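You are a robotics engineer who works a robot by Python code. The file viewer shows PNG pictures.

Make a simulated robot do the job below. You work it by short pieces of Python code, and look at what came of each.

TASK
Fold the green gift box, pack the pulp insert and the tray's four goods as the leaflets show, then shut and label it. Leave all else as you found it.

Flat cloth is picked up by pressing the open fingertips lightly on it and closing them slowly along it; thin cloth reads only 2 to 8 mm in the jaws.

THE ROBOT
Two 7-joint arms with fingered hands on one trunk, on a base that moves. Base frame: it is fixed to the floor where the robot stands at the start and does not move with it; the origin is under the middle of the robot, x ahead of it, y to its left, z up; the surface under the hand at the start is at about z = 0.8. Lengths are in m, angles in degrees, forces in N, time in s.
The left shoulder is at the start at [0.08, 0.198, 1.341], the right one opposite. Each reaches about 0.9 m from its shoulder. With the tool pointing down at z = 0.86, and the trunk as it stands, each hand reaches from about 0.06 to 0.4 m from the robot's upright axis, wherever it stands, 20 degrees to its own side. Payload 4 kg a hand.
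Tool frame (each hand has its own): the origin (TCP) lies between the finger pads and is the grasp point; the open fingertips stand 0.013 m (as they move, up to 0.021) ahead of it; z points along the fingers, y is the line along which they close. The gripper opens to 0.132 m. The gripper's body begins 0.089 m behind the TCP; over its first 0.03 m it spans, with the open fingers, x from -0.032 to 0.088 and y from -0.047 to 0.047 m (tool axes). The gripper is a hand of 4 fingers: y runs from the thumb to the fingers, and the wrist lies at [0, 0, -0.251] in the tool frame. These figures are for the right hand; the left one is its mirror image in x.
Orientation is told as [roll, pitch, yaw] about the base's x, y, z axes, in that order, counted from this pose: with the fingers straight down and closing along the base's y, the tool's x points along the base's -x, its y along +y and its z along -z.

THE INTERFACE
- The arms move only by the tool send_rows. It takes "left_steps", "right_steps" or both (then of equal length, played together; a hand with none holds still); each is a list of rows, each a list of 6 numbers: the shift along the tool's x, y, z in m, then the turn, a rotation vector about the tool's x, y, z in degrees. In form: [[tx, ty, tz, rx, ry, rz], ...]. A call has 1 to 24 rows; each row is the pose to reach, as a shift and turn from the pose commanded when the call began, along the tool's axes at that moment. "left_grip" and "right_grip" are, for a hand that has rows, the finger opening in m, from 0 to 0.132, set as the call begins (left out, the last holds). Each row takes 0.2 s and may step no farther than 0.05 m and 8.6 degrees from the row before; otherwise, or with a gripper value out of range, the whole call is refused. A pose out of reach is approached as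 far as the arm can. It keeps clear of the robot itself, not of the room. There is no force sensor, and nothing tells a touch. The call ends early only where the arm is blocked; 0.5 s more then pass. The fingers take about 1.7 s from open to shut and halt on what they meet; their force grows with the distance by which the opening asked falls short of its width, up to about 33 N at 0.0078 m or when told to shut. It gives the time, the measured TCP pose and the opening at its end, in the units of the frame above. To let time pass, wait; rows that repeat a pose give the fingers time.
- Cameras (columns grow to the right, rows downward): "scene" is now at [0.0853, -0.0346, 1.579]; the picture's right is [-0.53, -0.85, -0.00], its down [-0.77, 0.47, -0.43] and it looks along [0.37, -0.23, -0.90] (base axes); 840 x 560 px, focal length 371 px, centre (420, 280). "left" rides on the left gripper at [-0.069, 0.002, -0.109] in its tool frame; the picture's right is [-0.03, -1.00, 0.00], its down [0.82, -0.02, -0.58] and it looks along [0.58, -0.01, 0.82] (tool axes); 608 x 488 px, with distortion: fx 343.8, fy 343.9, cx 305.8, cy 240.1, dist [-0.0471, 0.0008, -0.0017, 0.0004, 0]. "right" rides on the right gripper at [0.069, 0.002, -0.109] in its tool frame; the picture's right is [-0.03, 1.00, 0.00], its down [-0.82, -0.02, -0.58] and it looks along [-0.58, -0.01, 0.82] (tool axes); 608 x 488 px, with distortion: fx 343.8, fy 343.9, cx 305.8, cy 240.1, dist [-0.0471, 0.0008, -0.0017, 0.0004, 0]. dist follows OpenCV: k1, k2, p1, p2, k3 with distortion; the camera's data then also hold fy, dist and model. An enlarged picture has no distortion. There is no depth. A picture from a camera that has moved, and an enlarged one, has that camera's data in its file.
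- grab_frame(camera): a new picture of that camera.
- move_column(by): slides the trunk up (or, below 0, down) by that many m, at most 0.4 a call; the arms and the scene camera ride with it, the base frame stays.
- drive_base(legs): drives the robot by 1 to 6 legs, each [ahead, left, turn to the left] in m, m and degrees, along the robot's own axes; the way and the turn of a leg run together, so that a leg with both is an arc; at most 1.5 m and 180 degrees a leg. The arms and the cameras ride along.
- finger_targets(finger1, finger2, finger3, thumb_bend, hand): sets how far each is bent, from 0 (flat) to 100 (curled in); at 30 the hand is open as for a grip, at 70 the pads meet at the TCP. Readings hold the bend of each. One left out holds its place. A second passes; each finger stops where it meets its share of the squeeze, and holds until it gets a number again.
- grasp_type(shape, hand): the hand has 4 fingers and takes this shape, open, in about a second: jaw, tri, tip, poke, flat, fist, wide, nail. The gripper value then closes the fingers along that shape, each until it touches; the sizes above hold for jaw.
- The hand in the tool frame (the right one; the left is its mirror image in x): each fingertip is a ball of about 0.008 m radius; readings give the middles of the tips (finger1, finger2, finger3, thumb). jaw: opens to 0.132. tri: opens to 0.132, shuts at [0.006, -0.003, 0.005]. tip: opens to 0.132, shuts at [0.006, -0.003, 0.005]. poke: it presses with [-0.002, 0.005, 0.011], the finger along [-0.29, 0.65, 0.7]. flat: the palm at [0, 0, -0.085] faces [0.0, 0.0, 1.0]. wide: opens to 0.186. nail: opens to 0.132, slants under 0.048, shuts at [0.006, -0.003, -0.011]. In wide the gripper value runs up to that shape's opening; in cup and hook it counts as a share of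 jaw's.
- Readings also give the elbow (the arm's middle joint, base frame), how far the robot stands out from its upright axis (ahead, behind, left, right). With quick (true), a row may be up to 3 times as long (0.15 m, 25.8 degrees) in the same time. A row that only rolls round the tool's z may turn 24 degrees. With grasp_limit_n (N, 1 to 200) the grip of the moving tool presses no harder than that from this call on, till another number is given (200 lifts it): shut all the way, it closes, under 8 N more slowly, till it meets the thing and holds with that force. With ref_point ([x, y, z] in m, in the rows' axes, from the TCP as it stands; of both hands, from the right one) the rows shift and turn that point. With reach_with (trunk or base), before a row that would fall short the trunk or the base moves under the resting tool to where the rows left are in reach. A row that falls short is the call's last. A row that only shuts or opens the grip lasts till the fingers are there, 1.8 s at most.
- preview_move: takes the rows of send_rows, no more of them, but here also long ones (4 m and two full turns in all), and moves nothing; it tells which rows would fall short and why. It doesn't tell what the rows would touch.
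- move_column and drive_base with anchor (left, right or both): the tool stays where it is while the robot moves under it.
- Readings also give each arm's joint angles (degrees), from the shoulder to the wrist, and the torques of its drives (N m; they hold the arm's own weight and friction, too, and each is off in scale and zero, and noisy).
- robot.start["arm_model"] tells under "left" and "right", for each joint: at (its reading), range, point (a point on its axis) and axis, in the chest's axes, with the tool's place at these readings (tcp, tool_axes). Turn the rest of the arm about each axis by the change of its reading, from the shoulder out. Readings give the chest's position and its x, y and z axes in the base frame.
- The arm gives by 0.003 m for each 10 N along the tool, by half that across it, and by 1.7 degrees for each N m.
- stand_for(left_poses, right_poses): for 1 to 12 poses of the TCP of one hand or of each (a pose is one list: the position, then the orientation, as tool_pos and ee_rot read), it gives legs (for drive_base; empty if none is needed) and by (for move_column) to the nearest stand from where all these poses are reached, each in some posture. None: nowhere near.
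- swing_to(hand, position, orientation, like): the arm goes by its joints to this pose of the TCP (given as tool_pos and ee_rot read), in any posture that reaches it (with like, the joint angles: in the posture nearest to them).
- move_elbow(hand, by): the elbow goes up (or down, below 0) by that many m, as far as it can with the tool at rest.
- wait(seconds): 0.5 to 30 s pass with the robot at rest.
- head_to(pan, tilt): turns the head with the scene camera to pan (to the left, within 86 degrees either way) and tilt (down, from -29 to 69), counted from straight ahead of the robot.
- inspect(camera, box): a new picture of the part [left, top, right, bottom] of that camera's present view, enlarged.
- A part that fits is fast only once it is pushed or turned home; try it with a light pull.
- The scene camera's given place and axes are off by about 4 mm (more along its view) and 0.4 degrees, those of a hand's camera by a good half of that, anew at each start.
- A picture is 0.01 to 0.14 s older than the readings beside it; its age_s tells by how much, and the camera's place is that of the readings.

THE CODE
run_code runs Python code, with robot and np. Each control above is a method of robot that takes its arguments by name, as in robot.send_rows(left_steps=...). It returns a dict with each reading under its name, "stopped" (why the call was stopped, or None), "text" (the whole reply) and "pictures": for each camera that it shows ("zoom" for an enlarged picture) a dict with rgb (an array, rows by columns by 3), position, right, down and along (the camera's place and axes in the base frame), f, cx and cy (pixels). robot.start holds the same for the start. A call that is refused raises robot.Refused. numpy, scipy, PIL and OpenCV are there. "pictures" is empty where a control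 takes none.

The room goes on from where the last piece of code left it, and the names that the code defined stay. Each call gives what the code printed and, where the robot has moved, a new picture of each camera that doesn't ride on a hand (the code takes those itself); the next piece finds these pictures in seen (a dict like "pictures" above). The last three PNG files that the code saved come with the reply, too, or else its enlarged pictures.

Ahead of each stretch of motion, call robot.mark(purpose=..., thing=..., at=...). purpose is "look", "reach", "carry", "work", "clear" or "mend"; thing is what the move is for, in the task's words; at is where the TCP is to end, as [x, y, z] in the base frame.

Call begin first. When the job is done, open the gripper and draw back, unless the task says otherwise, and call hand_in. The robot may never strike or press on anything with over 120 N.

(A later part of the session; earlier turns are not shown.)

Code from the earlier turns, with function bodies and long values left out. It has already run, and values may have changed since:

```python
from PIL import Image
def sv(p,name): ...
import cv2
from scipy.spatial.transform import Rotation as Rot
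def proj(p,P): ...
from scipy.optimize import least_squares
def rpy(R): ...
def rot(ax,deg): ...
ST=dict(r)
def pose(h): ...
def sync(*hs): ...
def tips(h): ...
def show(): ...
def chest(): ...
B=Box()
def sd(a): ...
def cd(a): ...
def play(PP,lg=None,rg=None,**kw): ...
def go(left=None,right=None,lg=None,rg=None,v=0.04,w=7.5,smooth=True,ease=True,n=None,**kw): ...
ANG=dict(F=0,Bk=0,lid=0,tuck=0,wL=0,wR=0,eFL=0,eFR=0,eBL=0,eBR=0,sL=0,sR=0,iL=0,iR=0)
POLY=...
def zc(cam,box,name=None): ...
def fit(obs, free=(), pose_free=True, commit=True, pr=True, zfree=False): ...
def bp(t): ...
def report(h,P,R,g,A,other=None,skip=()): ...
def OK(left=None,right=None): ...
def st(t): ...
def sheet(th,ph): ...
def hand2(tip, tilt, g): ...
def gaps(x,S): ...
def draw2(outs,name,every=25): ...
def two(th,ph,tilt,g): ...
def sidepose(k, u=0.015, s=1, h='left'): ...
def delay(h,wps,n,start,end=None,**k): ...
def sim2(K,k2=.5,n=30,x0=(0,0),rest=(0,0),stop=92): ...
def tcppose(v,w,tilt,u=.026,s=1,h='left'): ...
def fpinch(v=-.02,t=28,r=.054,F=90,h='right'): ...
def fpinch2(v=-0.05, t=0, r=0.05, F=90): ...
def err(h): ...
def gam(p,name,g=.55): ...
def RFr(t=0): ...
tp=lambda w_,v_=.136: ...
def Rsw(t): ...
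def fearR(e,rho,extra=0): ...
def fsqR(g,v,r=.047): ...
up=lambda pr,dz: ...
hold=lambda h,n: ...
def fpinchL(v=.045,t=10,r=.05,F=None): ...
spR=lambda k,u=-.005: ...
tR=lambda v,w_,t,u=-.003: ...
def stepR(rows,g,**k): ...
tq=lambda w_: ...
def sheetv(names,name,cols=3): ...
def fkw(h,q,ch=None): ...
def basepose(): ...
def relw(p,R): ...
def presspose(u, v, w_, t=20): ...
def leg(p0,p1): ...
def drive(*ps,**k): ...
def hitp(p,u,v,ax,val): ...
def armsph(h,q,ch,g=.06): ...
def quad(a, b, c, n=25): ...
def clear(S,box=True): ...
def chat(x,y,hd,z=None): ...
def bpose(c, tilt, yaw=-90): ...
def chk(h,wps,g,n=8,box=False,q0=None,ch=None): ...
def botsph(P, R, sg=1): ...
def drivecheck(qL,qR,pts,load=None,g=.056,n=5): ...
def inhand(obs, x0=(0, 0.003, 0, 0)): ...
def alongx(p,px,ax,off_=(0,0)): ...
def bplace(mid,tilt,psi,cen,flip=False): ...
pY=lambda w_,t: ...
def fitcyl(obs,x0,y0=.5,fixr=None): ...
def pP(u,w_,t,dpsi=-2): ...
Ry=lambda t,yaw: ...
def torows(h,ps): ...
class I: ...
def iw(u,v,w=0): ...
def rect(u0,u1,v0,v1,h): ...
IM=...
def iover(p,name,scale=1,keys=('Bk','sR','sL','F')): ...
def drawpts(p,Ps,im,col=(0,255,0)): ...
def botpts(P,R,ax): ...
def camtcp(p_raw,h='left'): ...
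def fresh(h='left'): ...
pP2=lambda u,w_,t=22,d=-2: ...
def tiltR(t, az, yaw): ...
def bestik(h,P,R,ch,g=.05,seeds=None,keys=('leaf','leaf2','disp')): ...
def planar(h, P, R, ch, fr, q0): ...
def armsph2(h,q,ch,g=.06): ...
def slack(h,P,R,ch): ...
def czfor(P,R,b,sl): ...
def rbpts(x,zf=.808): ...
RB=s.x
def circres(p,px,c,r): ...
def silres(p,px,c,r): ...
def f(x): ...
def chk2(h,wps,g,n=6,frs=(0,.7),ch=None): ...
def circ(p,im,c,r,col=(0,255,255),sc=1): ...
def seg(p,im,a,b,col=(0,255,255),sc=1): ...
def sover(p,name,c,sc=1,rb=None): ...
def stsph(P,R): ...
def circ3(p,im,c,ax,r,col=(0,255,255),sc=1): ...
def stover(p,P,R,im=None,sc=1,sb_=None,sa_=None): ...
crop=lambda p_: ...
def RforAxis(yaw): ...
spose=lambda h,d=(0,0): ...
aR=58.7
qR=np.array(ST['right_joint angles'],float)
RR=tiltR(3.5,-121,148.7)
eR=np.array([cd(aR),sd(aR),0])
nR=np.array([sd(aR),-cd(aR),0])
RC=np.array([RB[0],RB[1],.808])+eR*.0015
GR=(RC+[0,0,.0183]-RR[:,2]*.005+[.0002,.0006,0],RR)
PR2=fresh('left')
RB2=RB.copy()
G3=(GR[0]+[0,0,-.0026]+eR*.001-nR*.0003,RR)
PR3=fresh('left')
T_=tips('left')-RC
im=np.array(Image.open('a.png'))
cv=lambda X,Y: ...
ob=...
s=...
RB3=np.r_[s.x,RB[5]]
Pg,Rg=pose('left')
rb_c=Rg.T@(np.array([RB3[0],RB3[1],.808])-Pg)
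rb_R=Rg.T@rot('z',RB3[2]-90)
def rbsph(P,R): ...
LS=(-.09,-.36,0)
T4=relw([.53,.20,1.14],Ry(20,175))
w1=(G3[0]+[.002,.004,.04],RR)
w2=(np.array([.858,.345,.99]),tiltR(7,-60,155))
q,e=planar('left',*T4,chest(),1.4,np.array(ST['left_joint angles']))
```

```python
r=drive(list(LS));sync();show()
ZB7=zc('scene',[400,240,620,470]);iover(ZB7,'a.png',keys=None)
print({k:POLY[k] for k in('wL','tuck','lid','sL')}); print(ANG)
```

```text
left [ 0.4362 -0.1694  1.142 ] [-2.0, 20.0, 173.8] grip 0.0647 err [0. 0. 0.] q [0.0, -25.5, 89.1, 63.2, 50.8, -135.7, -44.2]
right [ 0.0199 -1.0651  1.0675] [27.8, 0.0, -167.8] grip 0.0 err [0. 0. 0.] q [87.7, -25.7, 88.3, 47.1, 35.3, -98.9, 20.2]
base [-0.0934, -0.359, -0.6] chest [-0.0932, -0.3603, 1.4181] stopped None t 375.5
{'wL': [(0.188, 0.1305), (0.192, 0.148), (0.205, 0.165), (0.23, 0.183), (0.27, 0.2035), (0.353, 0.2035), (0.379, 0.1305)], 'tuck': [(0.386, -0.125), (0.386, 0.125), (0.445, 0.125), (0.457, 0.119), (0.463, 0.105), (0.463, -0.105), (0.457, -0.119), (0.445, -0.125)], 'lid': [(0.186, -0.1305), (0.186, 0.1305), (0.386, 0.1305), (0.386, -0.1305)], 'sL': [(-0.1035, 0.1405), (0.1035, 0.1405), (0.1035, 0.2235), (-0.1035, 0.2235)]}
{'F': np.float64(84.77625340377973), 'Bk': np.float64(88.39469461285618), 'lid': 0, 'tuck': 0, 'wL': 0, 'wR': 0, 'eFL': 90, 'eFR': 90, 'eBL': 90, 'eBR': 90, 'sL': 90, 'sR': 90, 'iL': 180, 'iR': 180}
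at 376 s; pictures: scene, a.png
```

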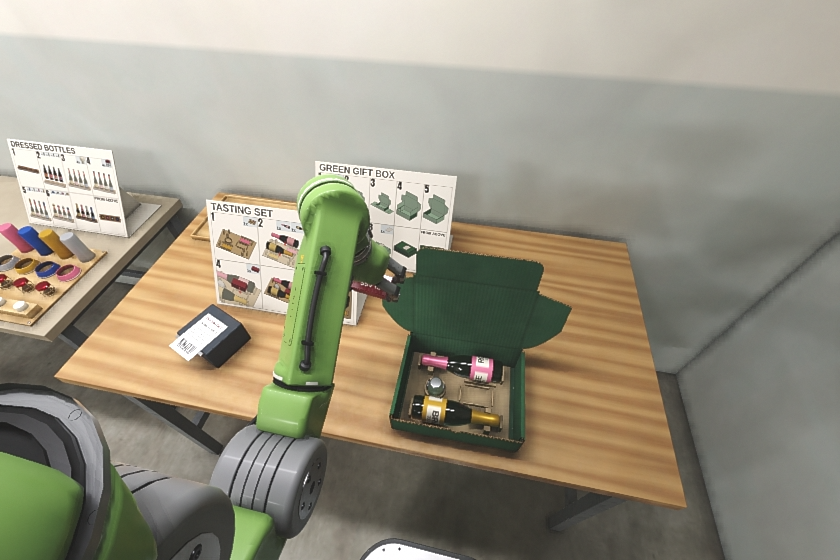

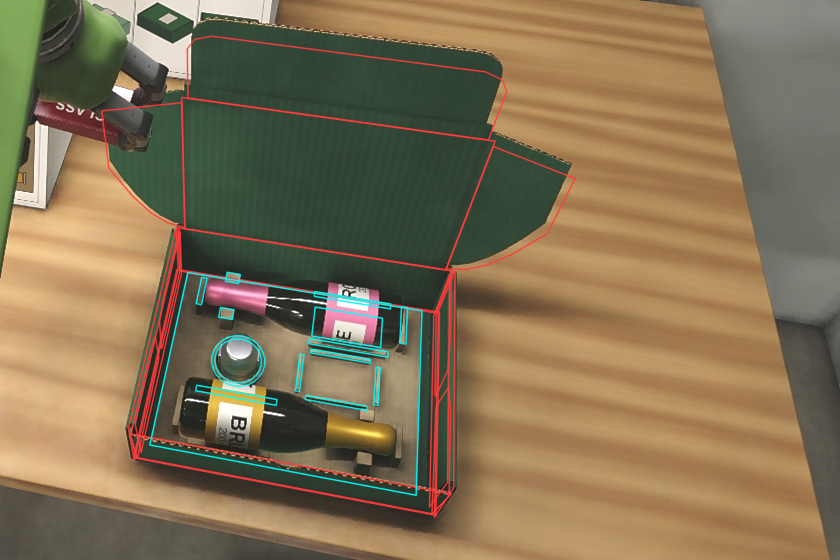

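```python
ANG['lid']=-2.5
nest=iw(.0005,-.0445,0)
def rpose(h,d=(0,0),dy=0):
    R=rot('z',B.psi+I.psi+dy)@rb_R.T;return nest+[d[0],d[1],h]-R@rb_c,R
print(rpy(rpose(0)[1]),report('left',*rpose(0),.078,{}))
m1=(np.array([.415,-.27,1.03]),tiltR(9,-20,178))
H2=rpose(.05)
q=chk('left',[m1,up(H2,.05),H2],.065,n=6,box=True)
def rover(p,name,sc=1,P=None):
    im=cv2.resize(p['rgb'],None,fx=sc,fy=sc,interpolation=cv2.INTER_CUBIC);im=np.clip((im/255.)**.7*280,0,255).astype(np.uint8)
    P,R=pose('left');K={(i,j,k):P+R@(rb_c+rb_R@np.array([i*RB3[4]/2,j*RB3[3]/2,k*RB3[5]])) for i in(1,-1) for j in(1,-1) for k in(0,1)}
    for a in K:
        for b in K:
            if a<b and sum(x!=y for x,y in zip(a,b))==1: seg(p,im,K[a],K[b],(255,255,0),sc)
    for pl in IM:
        pts=np.array([iw(*a) for a in pl])
        for a,b in zip(pts[:-1],pts[1:]):
            if np.abs(proj(p,[a,b])).max()<3000: seg(p,im,a,b,sc=sc)
    Image.fromarray(im).save(name)
if OK(left=[m1,up(H2,.05),H2]):
    r=go(left=[m1,up(H2,.05),H2],v=.035,w=6);show()
    PN1=fresh('left');print(pose('left')[0]-H2[0]);rover(PN1,'a.png',2)
    Z=zc('left',[200,60,430,240]);rover(Z,'b.png',2)
```

```text
[   3.2605   -0.0768 -179.5077] {'base': (0.011, (0.023, 0.004), 11)}
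0.0000 [ 0.436 -0.169  1.142] [  -0.  -25.   89.   63.   51. -136.  -44.] {'leaf': 0.246, 'leaf2': 0.398, 'disp': 0.405, 'box': 0.061}
0.0000 [ 0.427 -0.205  1.097] [  -5.  -25.   85.   60.   49. -133.  -40.] {'leaf': 0.244, 'leaf2': 0.388, 'disp': 0.412, 'box': 0.061}
0.0000 [ 0.419 -0.244  1.055] [ -10.  -23.   81.   56.   47. -130.  -35.] {'leaf': 0.251, 'leaf2': 0.377, 'disp': 0.431, 'box': 0.06}
0.0000 [ 0.412 -0.29   1.015] [ -15.  -18.   77.   50.   45. -126.  -31.] {'leaf': 0.27, 'leaf2': 0.368, 'disp': 0.462, 'box': 0.06}
0.0000 [ 0.405 -0.355  0.982] [ -23.  -10.   70.   43.   43. -121.  -25.] {'leaf': 0.311, 'leaf2': 0.363, 'disp': 0.498, 'box': 0.059}
0.0000 [ 0.4   -0.401  0.944] [ -28.   -1.   61.   37.   41. -116.  -22.] {'leaf': 0.34, 'leaf2': 0.36, 'disp': 0.506, 'box': 0.055}
0.0000 [ 0.4   -0.405  0.88 ] [ -28.    4.   49.   34.   36. -104.  -28.] {'leaf': 0.326, 'leaf2': 0.342, 'disp': 0.498, 'box': 0.037}
every row is in reach
left [ 0.4002 -0.4045  0.8798] [3.5, -0.4, -179.6] grip 0.0647 err [ 0.0003  0.0002 -0.0002] q [-28.0, 3.0, 50.8, 34.4, 36.2, -104.9, -28.0]
right [ 0.0198 -1.066   1.0682] [27.8, 0.0, -167.8] grip 0.0 err [-0.0001 -0.0009  0.0007] q [87.8, -26.3, 90.1, 45.9, 35.3, -98.7, 20.0]
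base [-0.0934, -0.359, -0.6] chest [-0.0918, -0.361, 1.4161] stopped None t 378.4
[-0.001   0.0011 -0.0007]
at 378 s; pictures: scene, a.png, b.png
```

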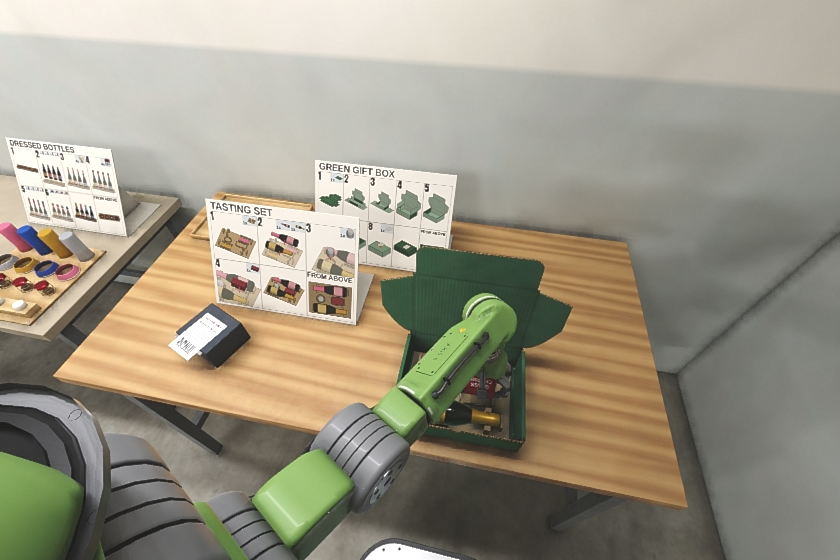

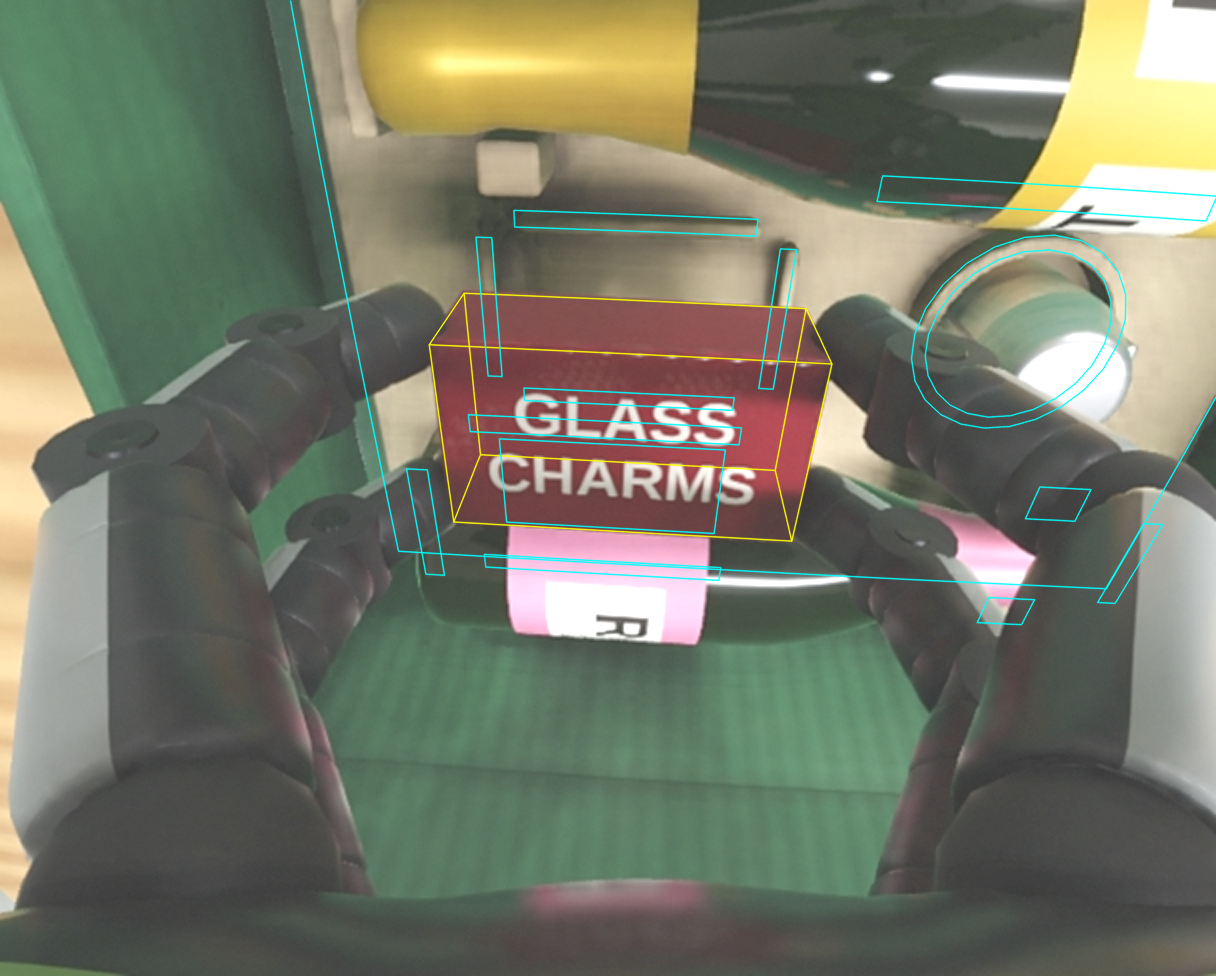

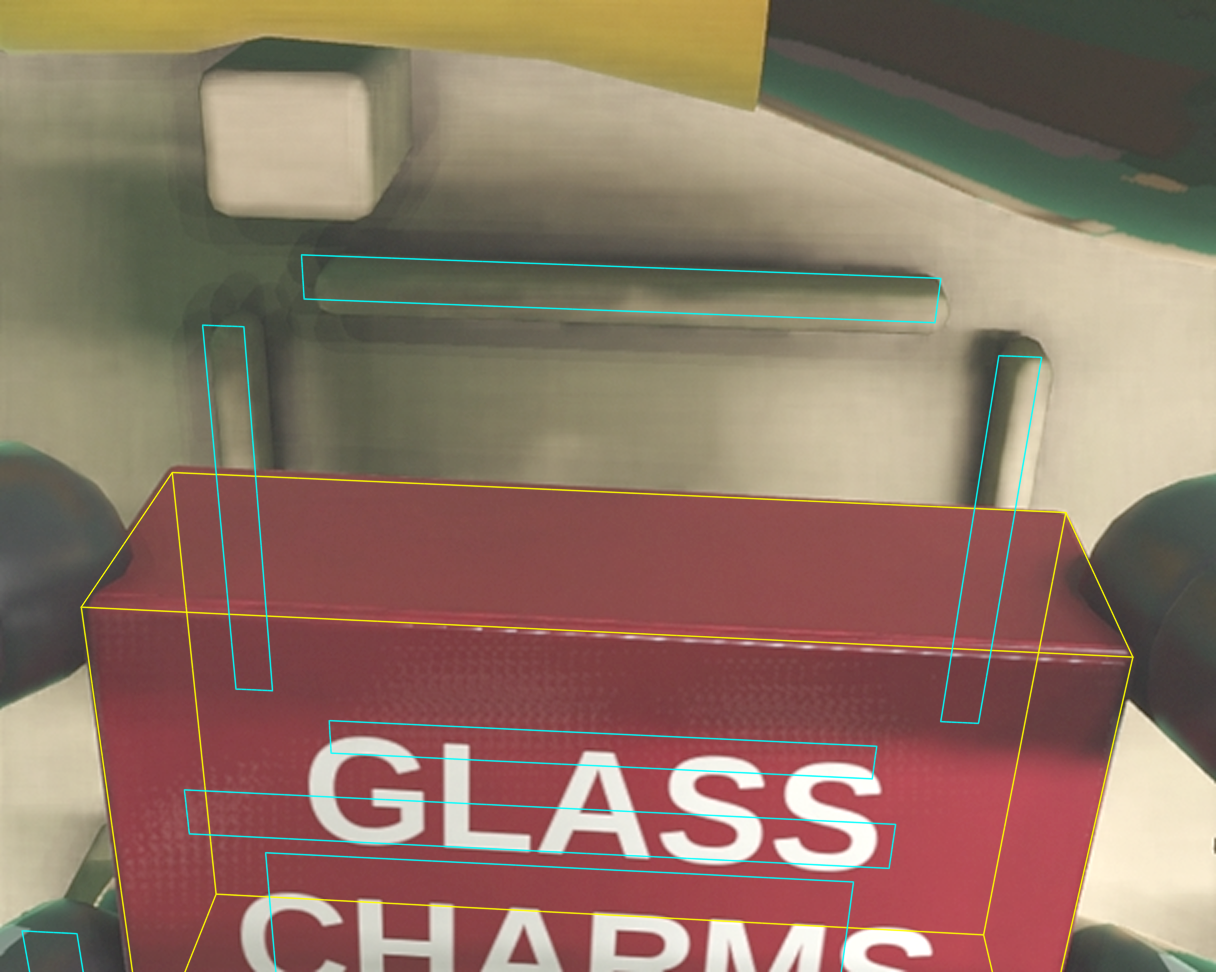

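```python
d=(.0019,-.0001)
r=go(left=[rpose(.03,d),rpose(.0115,d)],v=.015);show()
PN2=fresh('left');print(pose('left')[0]-rpose(.0115)[0])
Z=zc('left',[200,80,430,260]);rover(Z,'b.png',2)
```

```text
left [ 0.4034 -0.4037  0.8428] [3.2, -0.1, -179.6] grip 0.0647 err [0.0016 0.0011 0.0013] q [-28.0, 7.1, 43.3, 32.2, 32.5, -97.1, -31.8]
right [ 0.02   -1.0661  1.0681] [27.8, 0.0, -167.8] grip 0.0 err [ 0.0001 -0.001   0.0006] q [87.8, -26.3, 90.1, 45.9, 35.3, -98.7, 20.0]
base [-0.0934, -0.359, -0.6] chest [-0.0916, -0.3612, 1.4161] stopped None t 379.4
[0.002  0.0017 0.0004]
at 379 s; pictures: scene, b.png
```

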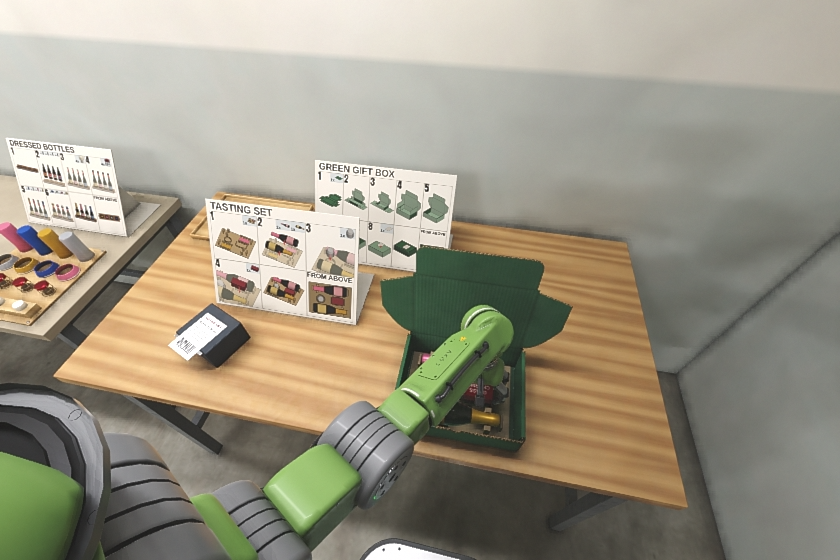

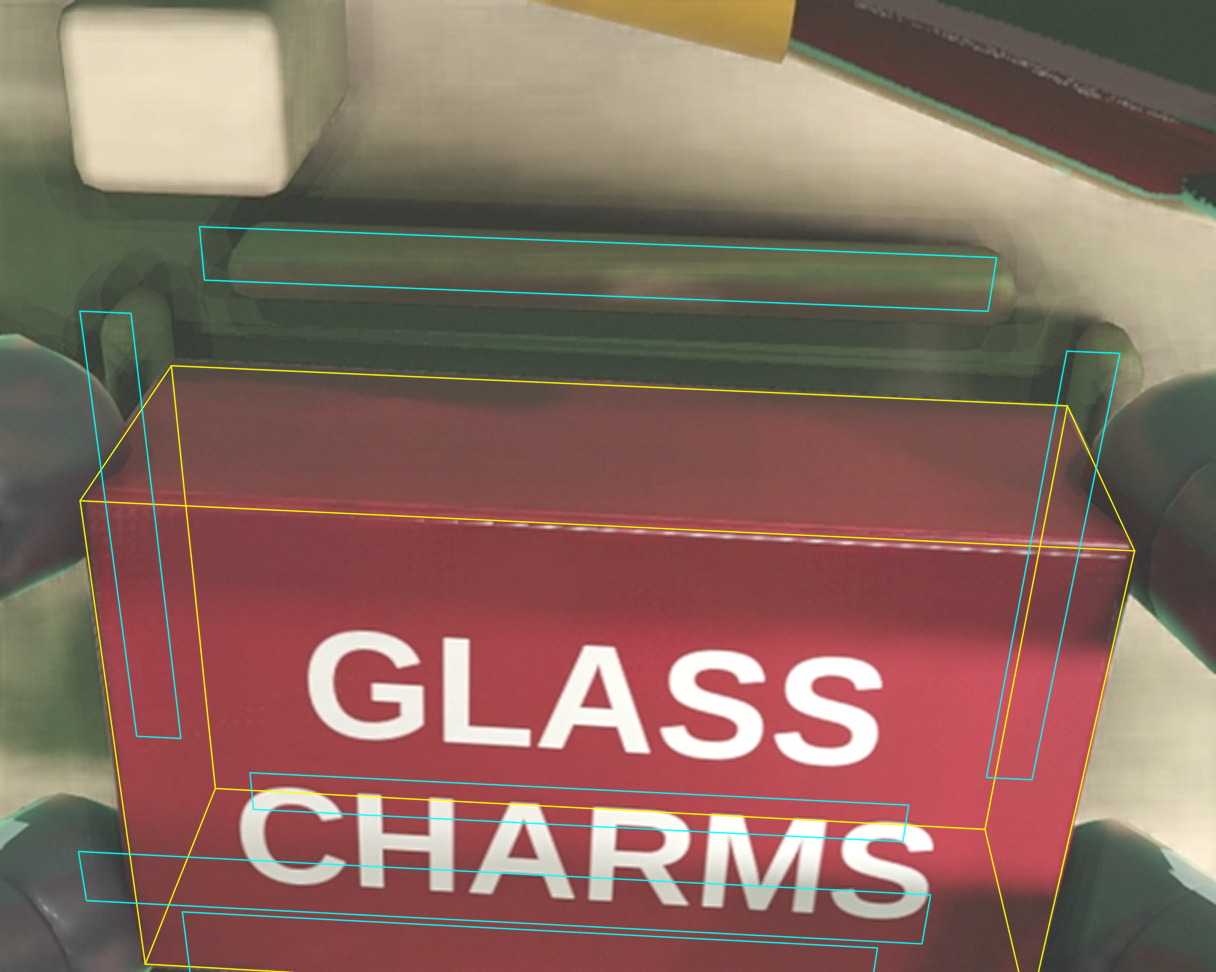

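```python
d=(.0013,0.0)
r=play(dict(left=[rpose(h,d) for h in(.008,.004,.001,-.0003)]));show()
PN3=fresh('left');print(pose('left')[0]-rpose(0)[0],ST['left_fingertips'])
Z=zc('left',[200,80,430,260]);rover(Z,'b.png',2)
```

```text
left [ 0.4025 -0.4058  0.8375] [3.3, 0.6, -179.6] grip 0.0645 err [ 0.0013 -0.0011  0.0078] q [-28.2, 7.5, 42.0, 32.1, 31.4, -95.3, -32.4]
right [ 0.0185 -1.0653  1.0679] [27.8, 0.0, -167.8] grip 0.0 err [-0.0014 -0.0002  0.0004] q [87.7, -26.3, 90.0, 45.9, 35.2, -98.6, 20.1]
base [-0.0935, -0.359, -0.6] chest [-0.0954, -0.361, 1.4147] stopped None t 380.5
[ 0.0017 -0.0006  0.0078] [[-0.0172, 0.0391, 0.0051], [0.0181, 0.0385, 0.0051], [0.0185, -0.0411, 0.0051], [-0.0174, -0.0411, 0.0048]]
at 381 s; pictures: scene, b.png
```

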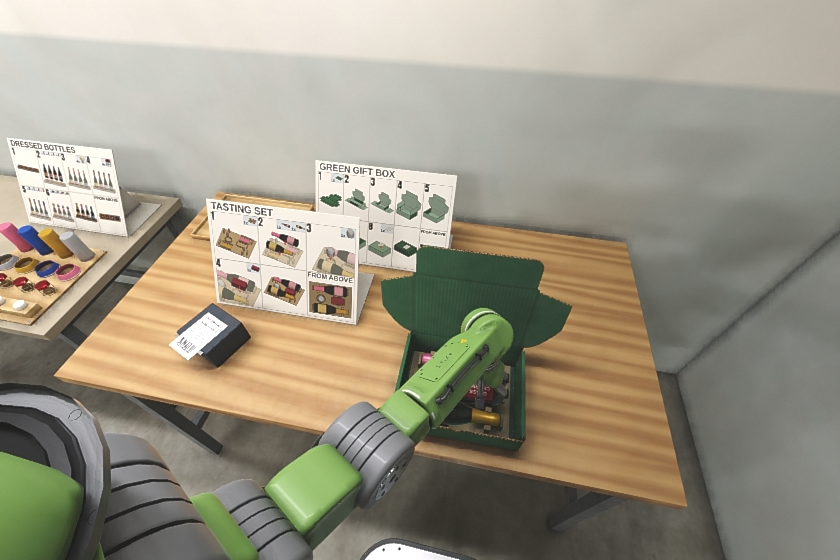

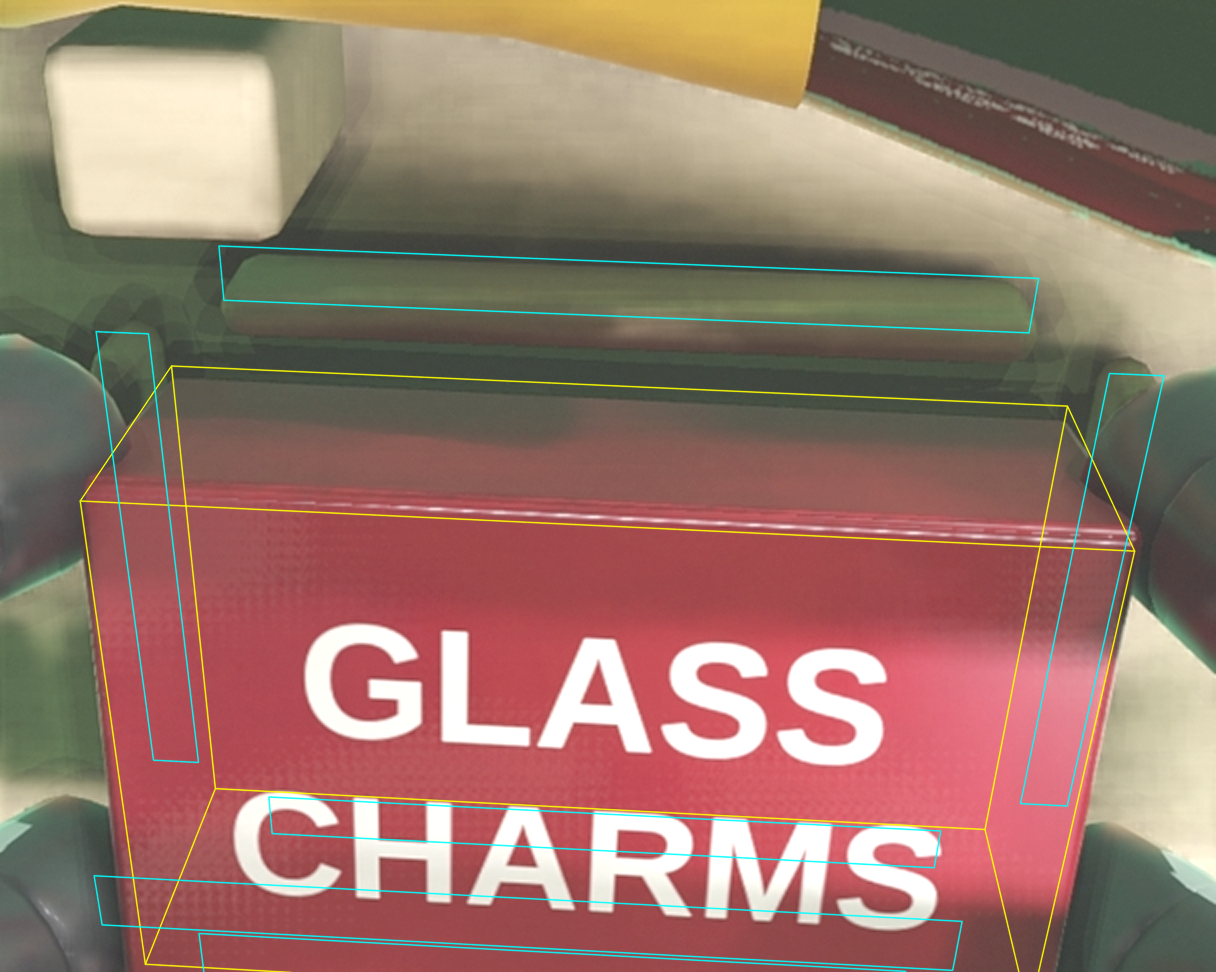

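```python
robot.mark(purpose='mend',thing='red box of glass charms',at=list(map(float,rpose(0)[0])))
d2=(-.0010,0.0)
r=play(dict(left=[rpose(.006,d),rpose(.0095,(.0003,0)),rpose(.0095,d2),rpose(.007,d2),rpose(.004,d2)]));show()
PN4=fresh('left');print(pose('left')[0]-rpose(0)[0])
Z=zc('left',[200,80,430,260]);rover(Z,'b.png',2)
```

```text
left [ 0.4    -0.4026  0.8343] [3.3, -0.1, -179.6] grip 0.0646 err [0.0011 0.0021 0.0003] q [-28.1, 6.9, 42.4, 32.2, 31.9, -95.7, -32.3]
right [ 0.0203 -1.0662  1.069 ] [27.8, -0.1, -167.8] grip 0.0 err [ 0.0004 -0.0011  0.0015] q [87.7, -26.3, 90.1, 45.9, 35.3, -98.7, 20.1]
base [-0.0934, -0.359, -0.6] chest [-0.0907, -0.36, 1.4144] stopped None t 382.0
[-0.0011  0.0014  0.0047]
at 382 s; pictures: scene, b.png
```

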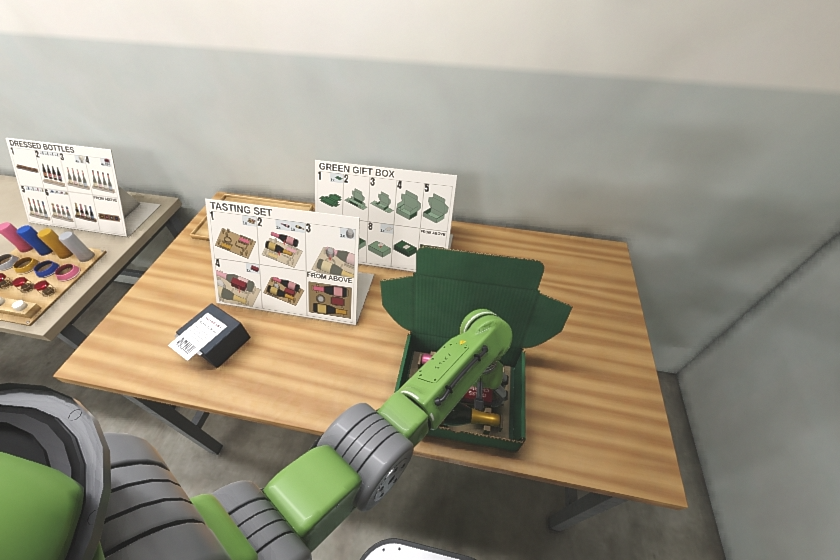

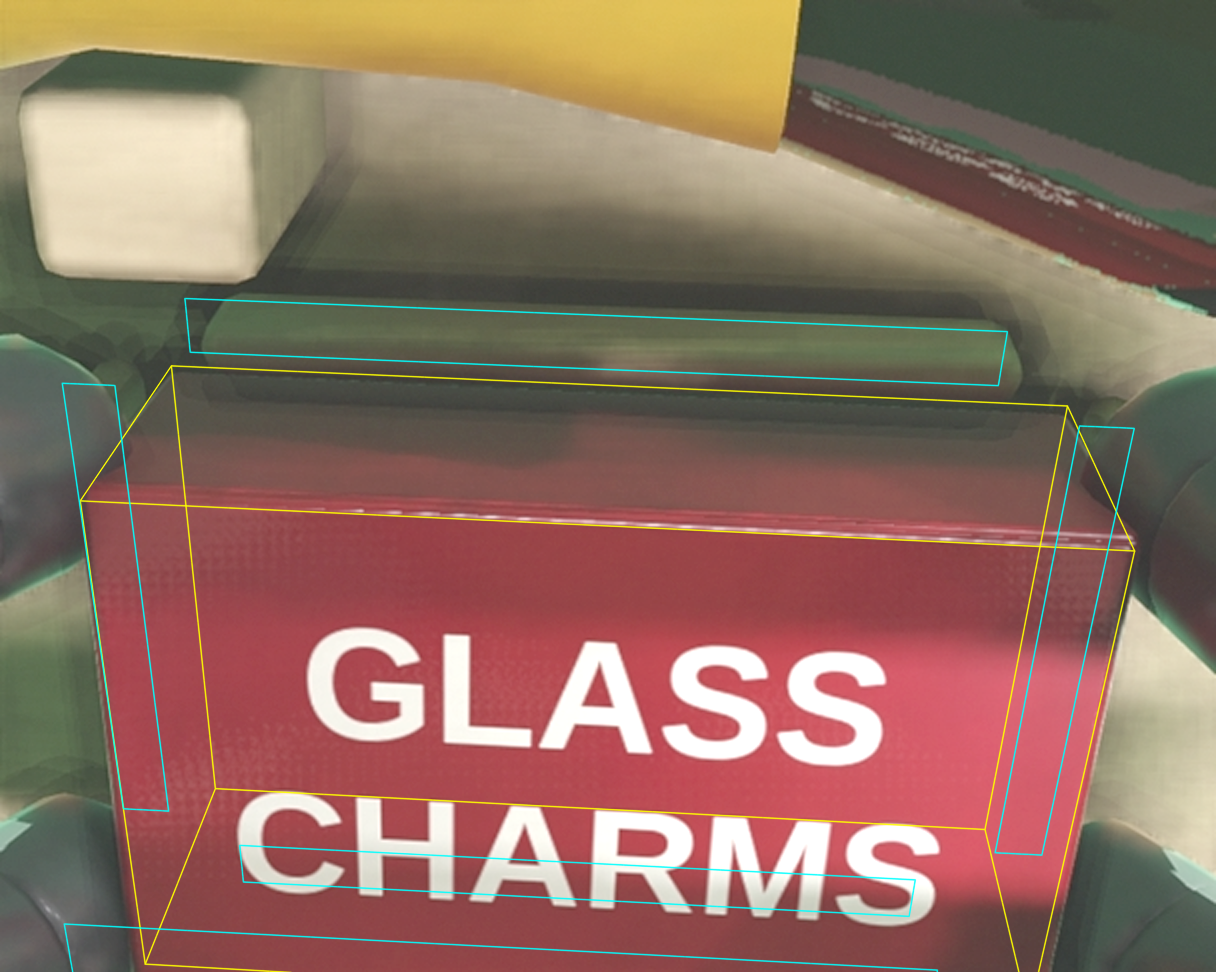

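```python
robot.mark(purpose='carry',thing='red box of glass charms',at=list(map(float,rpose(0)[0])))
d3=(-.0005,0)
r=play(dict(left=[rpose(.002,d3),rpose(-.0005,d3)]));show()
PN5=fresh('left');print(pose('left')[0]-rpose(0)[0])
Z=zc('left',[200,80,430,290]);rover(Z,'b.png',1)
```

```text
left [ 0.3994 -0.4036  0.8314] [3.1, 0.1, -179.6] grip 0.0646 err [-0.      0.0011  0.0019] q [-28.2, 7.4, 41.8, 31.9, 31.5, -95.0, -32.5]
right [ 0.0199 -1.066   1.0692] [27.8, 0.0, -167.8] grip 0.0 err [ 0.     -0.0009  0.0017] q [87.7, -26.3, 90.1, 45.9, 35.3, -98.7, 20.1]
base [-0.0935, -0.359, -0.6] chest [-0.0917, -0.3603, 1.4154] stopped None t 382.6
[0.0001 0.0016 0.0022]
at 383 s; pictures: scene, b.png
```

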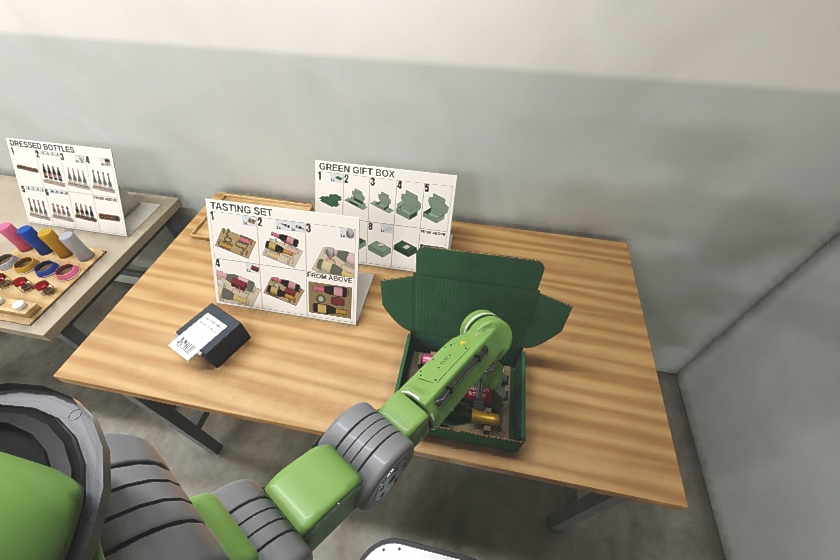

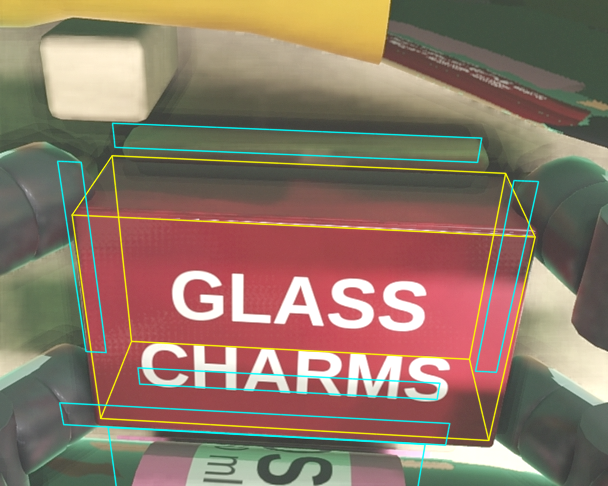

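```python
a=rpose(.001,d3)
robot.mark(purpose='clear',thing='red box of glass charms',at=list(map(float,a[0]+[0,0,.09])))
r=play(dict(left=[a]*2+[up(a,.003),up(a,.01),up(a,.024),up(a,.045),up(a,.07),up(a,.09)]),.079,grasp_limit_n=200);show()
PN6=fresh('left');iover(PN6,'a.png',2)
Z=zc('left',[200,70,430,240]);gam(Z,'b.png',.7)
```

```text
left [ 0.399  -0.4046  0.9219] [3.2, 0.1, -179.6] grip 0.0778 err [-0.0004  0.0001  0.0009] q [-28.2, -0.5, 58.8, 35.4, 39.5, -112.1, -23.9]
right [ 0.0198 -1.0661  1.069 ] [27.8, 0.0, -167.8] grip 0.0 err [-0.0001 -0.001   0.0015] q [87.7, -26.3, 90.1, 45.9, 35.2, -98.7, 20.1]
base [-0.0934, -0.359, -0.6] chest [-0.0918, -0.3603, 1.4153] stopped None t 384.6
at 385 s; pictures: scene, a.png, b.png
```

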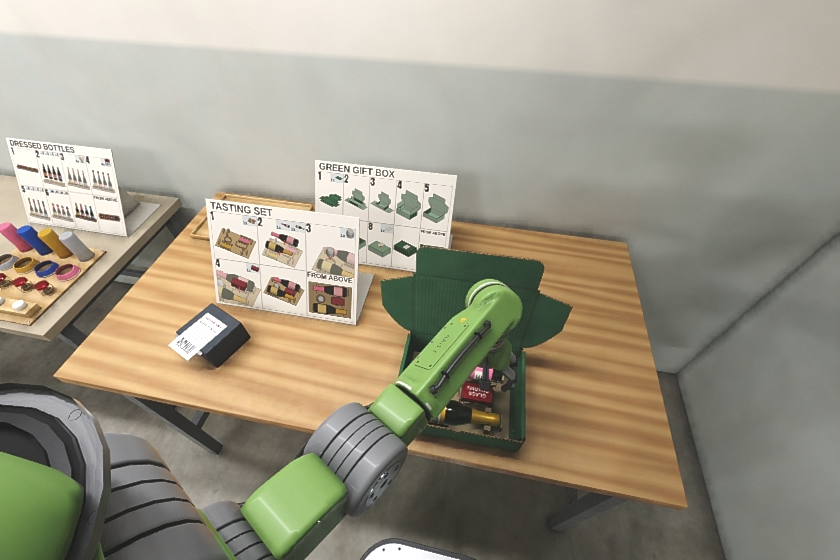

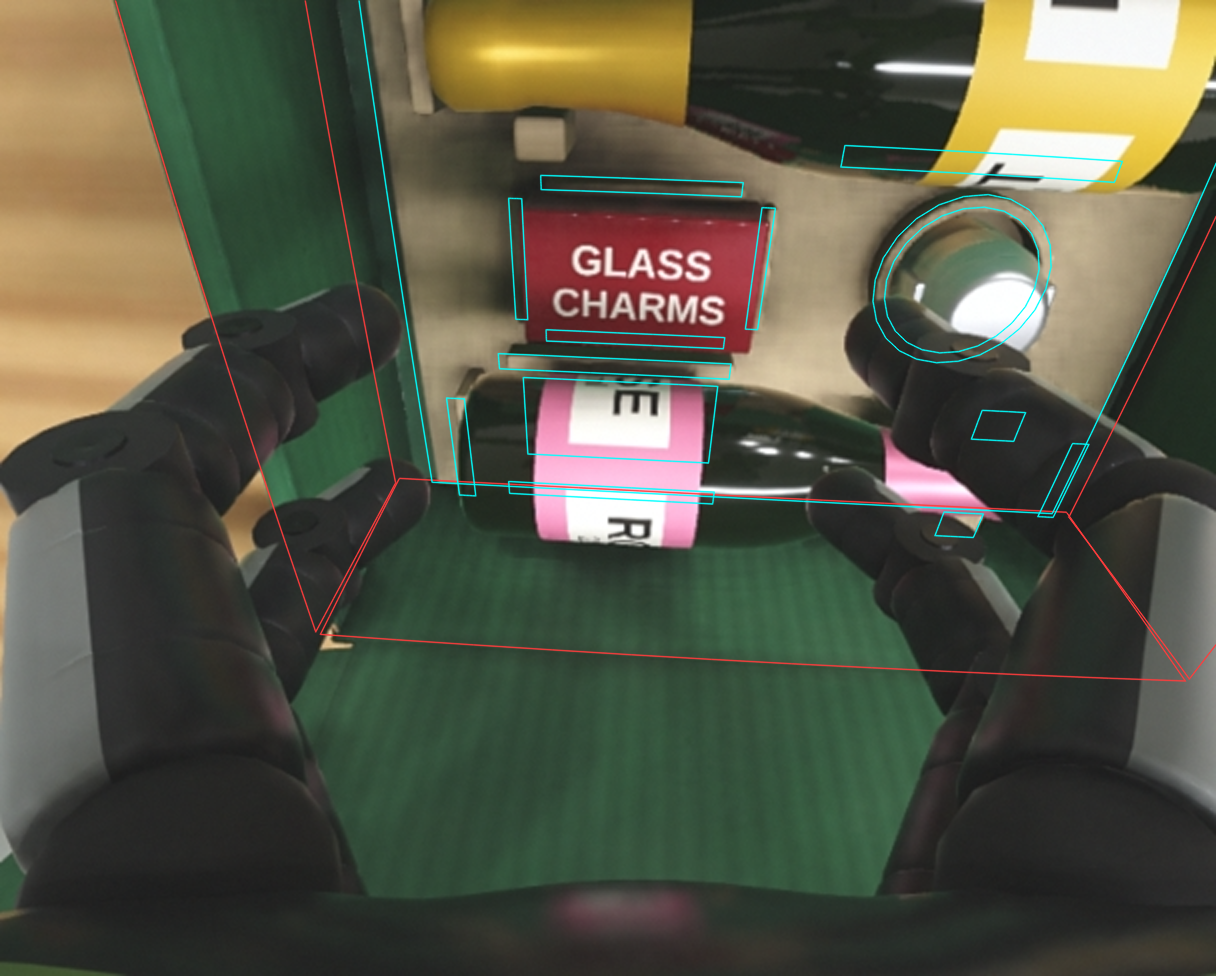

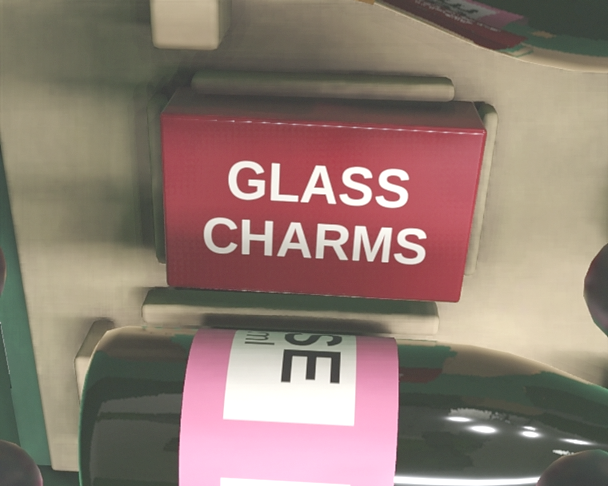

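```python
def f(x):
    Rr=Rot.from_euler('xyz',x[3:],degrees=True).as_matrix();o=[]
    for (i,j),px in zip([(-1,-1),(-1,1),(1,1),(1,-1)],[(162,113),(486,132),(459,302),(168,286)]):
        o+=list(proj(Z,x[:3]+Rr@np.array([i*RB3[4]/2,j*RB3[3]/2,0]))[0]-px)
    return o
s=least_squares(f,np.r_[nest+[0,0,.025],0,0,0],x_scale=[.001]*3+[1]*3);print((s.x[:3]-nest).round(4),s.x[3:].round(1),s.fun.round(1))
Z3=zc('scene',[440,360,530,420]);gam(Z3,'a.png',.7)
Z4=zc('scene',[370,235,580,375]);iover(Z4,'b.png',keys=None)
```

```text
[-0.0017  0.0015  0.0286] [-0.3 -0.8 -0.4] [ 0.1  0.7  0.5 -0.8 -0.7  0.5 -0.  -0.4]
at 385 s; pictures: a.png, b.png
```

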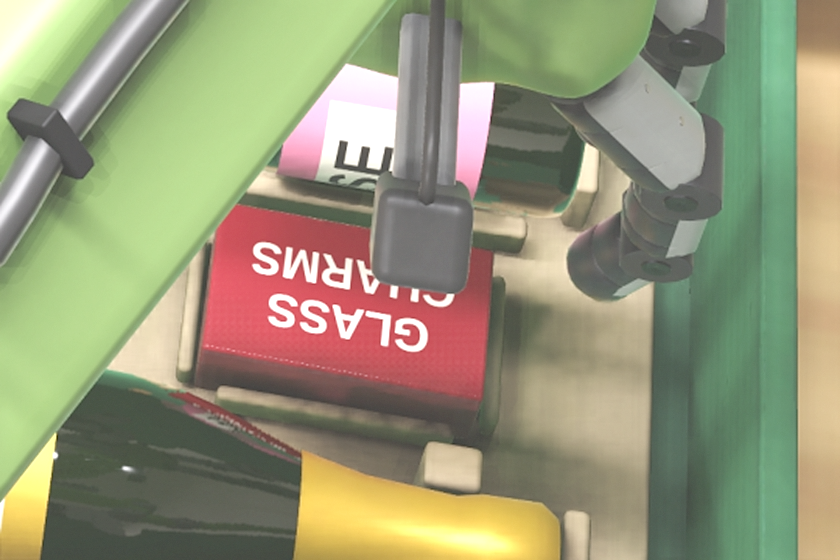

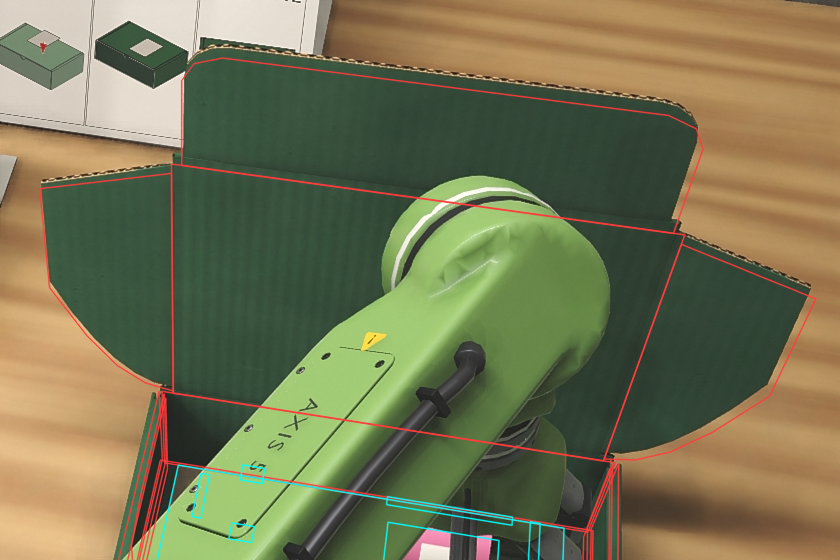

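```python
Z5=zc('scene',[372,240,472,307]);gam(Z5,'a.png',.7)
Z6=zc('scene',[490,255,590,355]);gam(Z6,'b.png',.7)
Z7=zc('scene',[380,310,540,460]);gam(Z7,'c.png',.7)
```

```text
at 385 s; pictures: a.png, b.png, c.png
```

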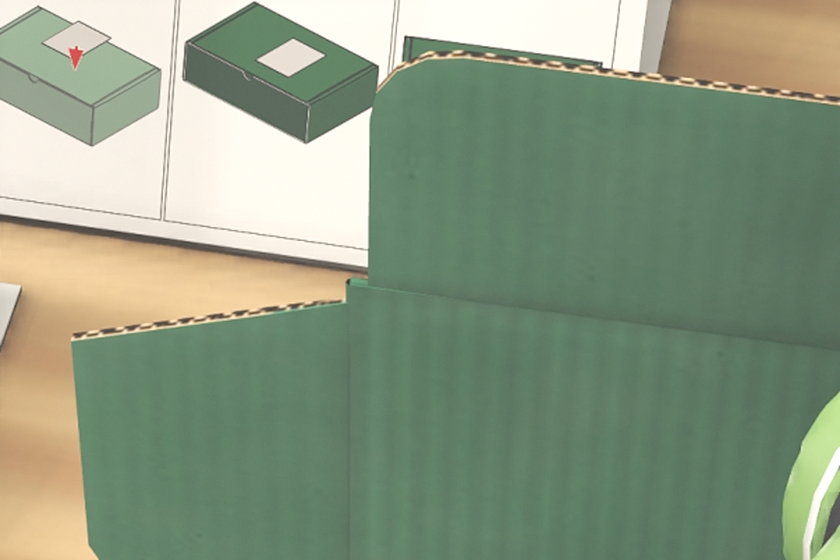

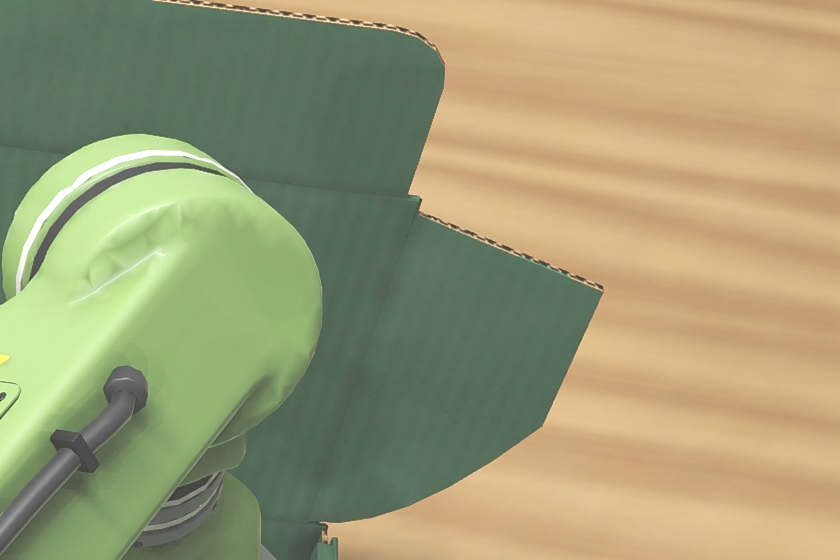

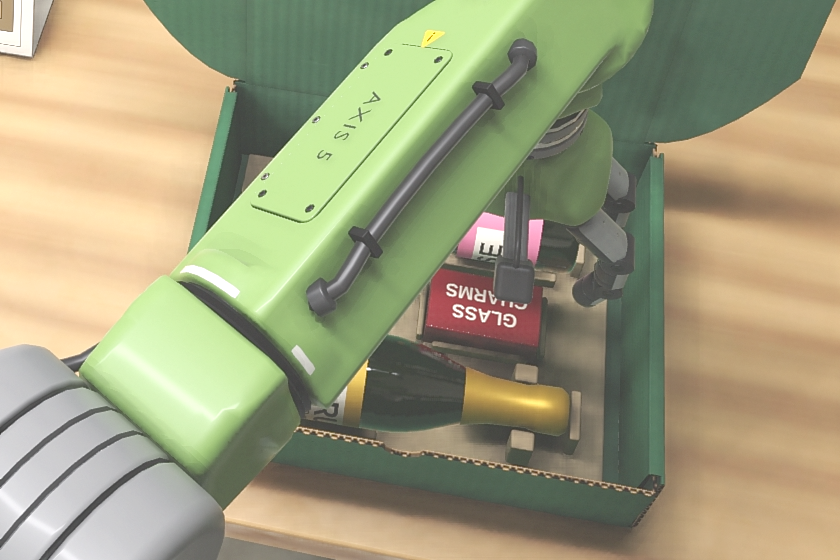

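```python
obs=[(Z5,'wL',(.353,.2035),(72,342)),(Z5,'wL',(.379,.1305),(347,303)),(Z5,'lid',(.386,.125),(370,289)),(Z5,'tuck',((.463,-.1),(.463,.1)),(600,72)),(Z5,'wL',(.27,.2035),(89,544)),
(Z6,'wR',(.353,-.2035),(602,293)),(Z6,'wR',(.27,-.2035),(542,426)),(Z6,'wR',(.379,-.1305),(419,214)),(Z6,'lid',(.386,-.125),(410,196)),(Z6,'lid',(.187,-.1305),(326,524)),(Z7,'lid',(.187,.1305),(236,82)),(Z7,'lid',(.187,-.1305),(655,143)),(Z6,'tuck',((.463,-.1),(.463,.1)),(300,21))]
fit(obs,free=('lid','Bk','tuck','wL','wR'),pose_free=False,commit=False)
fit(obs,free=('lid','Bk'),pose_free=False,commit=False)
fit(obs,free=('lid',),pose_free=True,commit=False)
```

```text
c [ 0.3947 -0.3627  0.8025] psi 0.6 {'lid': -1.2, 'Bk': 86.1, 'tuck': -0.1, 'wL': 0.9, 'wR': -1.4} res mm [ 0.1 -1.1  0.2 -0.4 -0.1 -1.2  0.5  0.7  1.3  2.2 -1.4  0.7  1.   0.6  0.8 -0.2  1.7 -5.9  0.3  6.9 -0.4 -5.3  1.  -0.5]
c [ 0.3947 -0.3627  0.8025] psi 0.6 {'lid': -1.1, 'Bk': 86.0} res mm [ 0.4 -2.   0.3 -0.6 -0.1 -1.3  0.5  1.   0.3  2.3 -0.1  0.9  2.4  0.6  0.6 -0.2  1.5 -6.   0.2  6.9 -0.5 -5.3  0.8 -0.5]
c [ 0.3978 -0.3636  0.8025] psi 1.0 {'lid': -3.5} res mm [ 0.  -0.7  0.1  0.2 -0.3 -0.6  0.8  0.6  1.8  2.3 -1.4  1.   1.1  0.6 -0.1 -0.1  0.8 -5.7 -0.5  6.8  0.6 -5.   0.2 -1. ]
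at 385 s; pictures: none, as the robot has not moved
```

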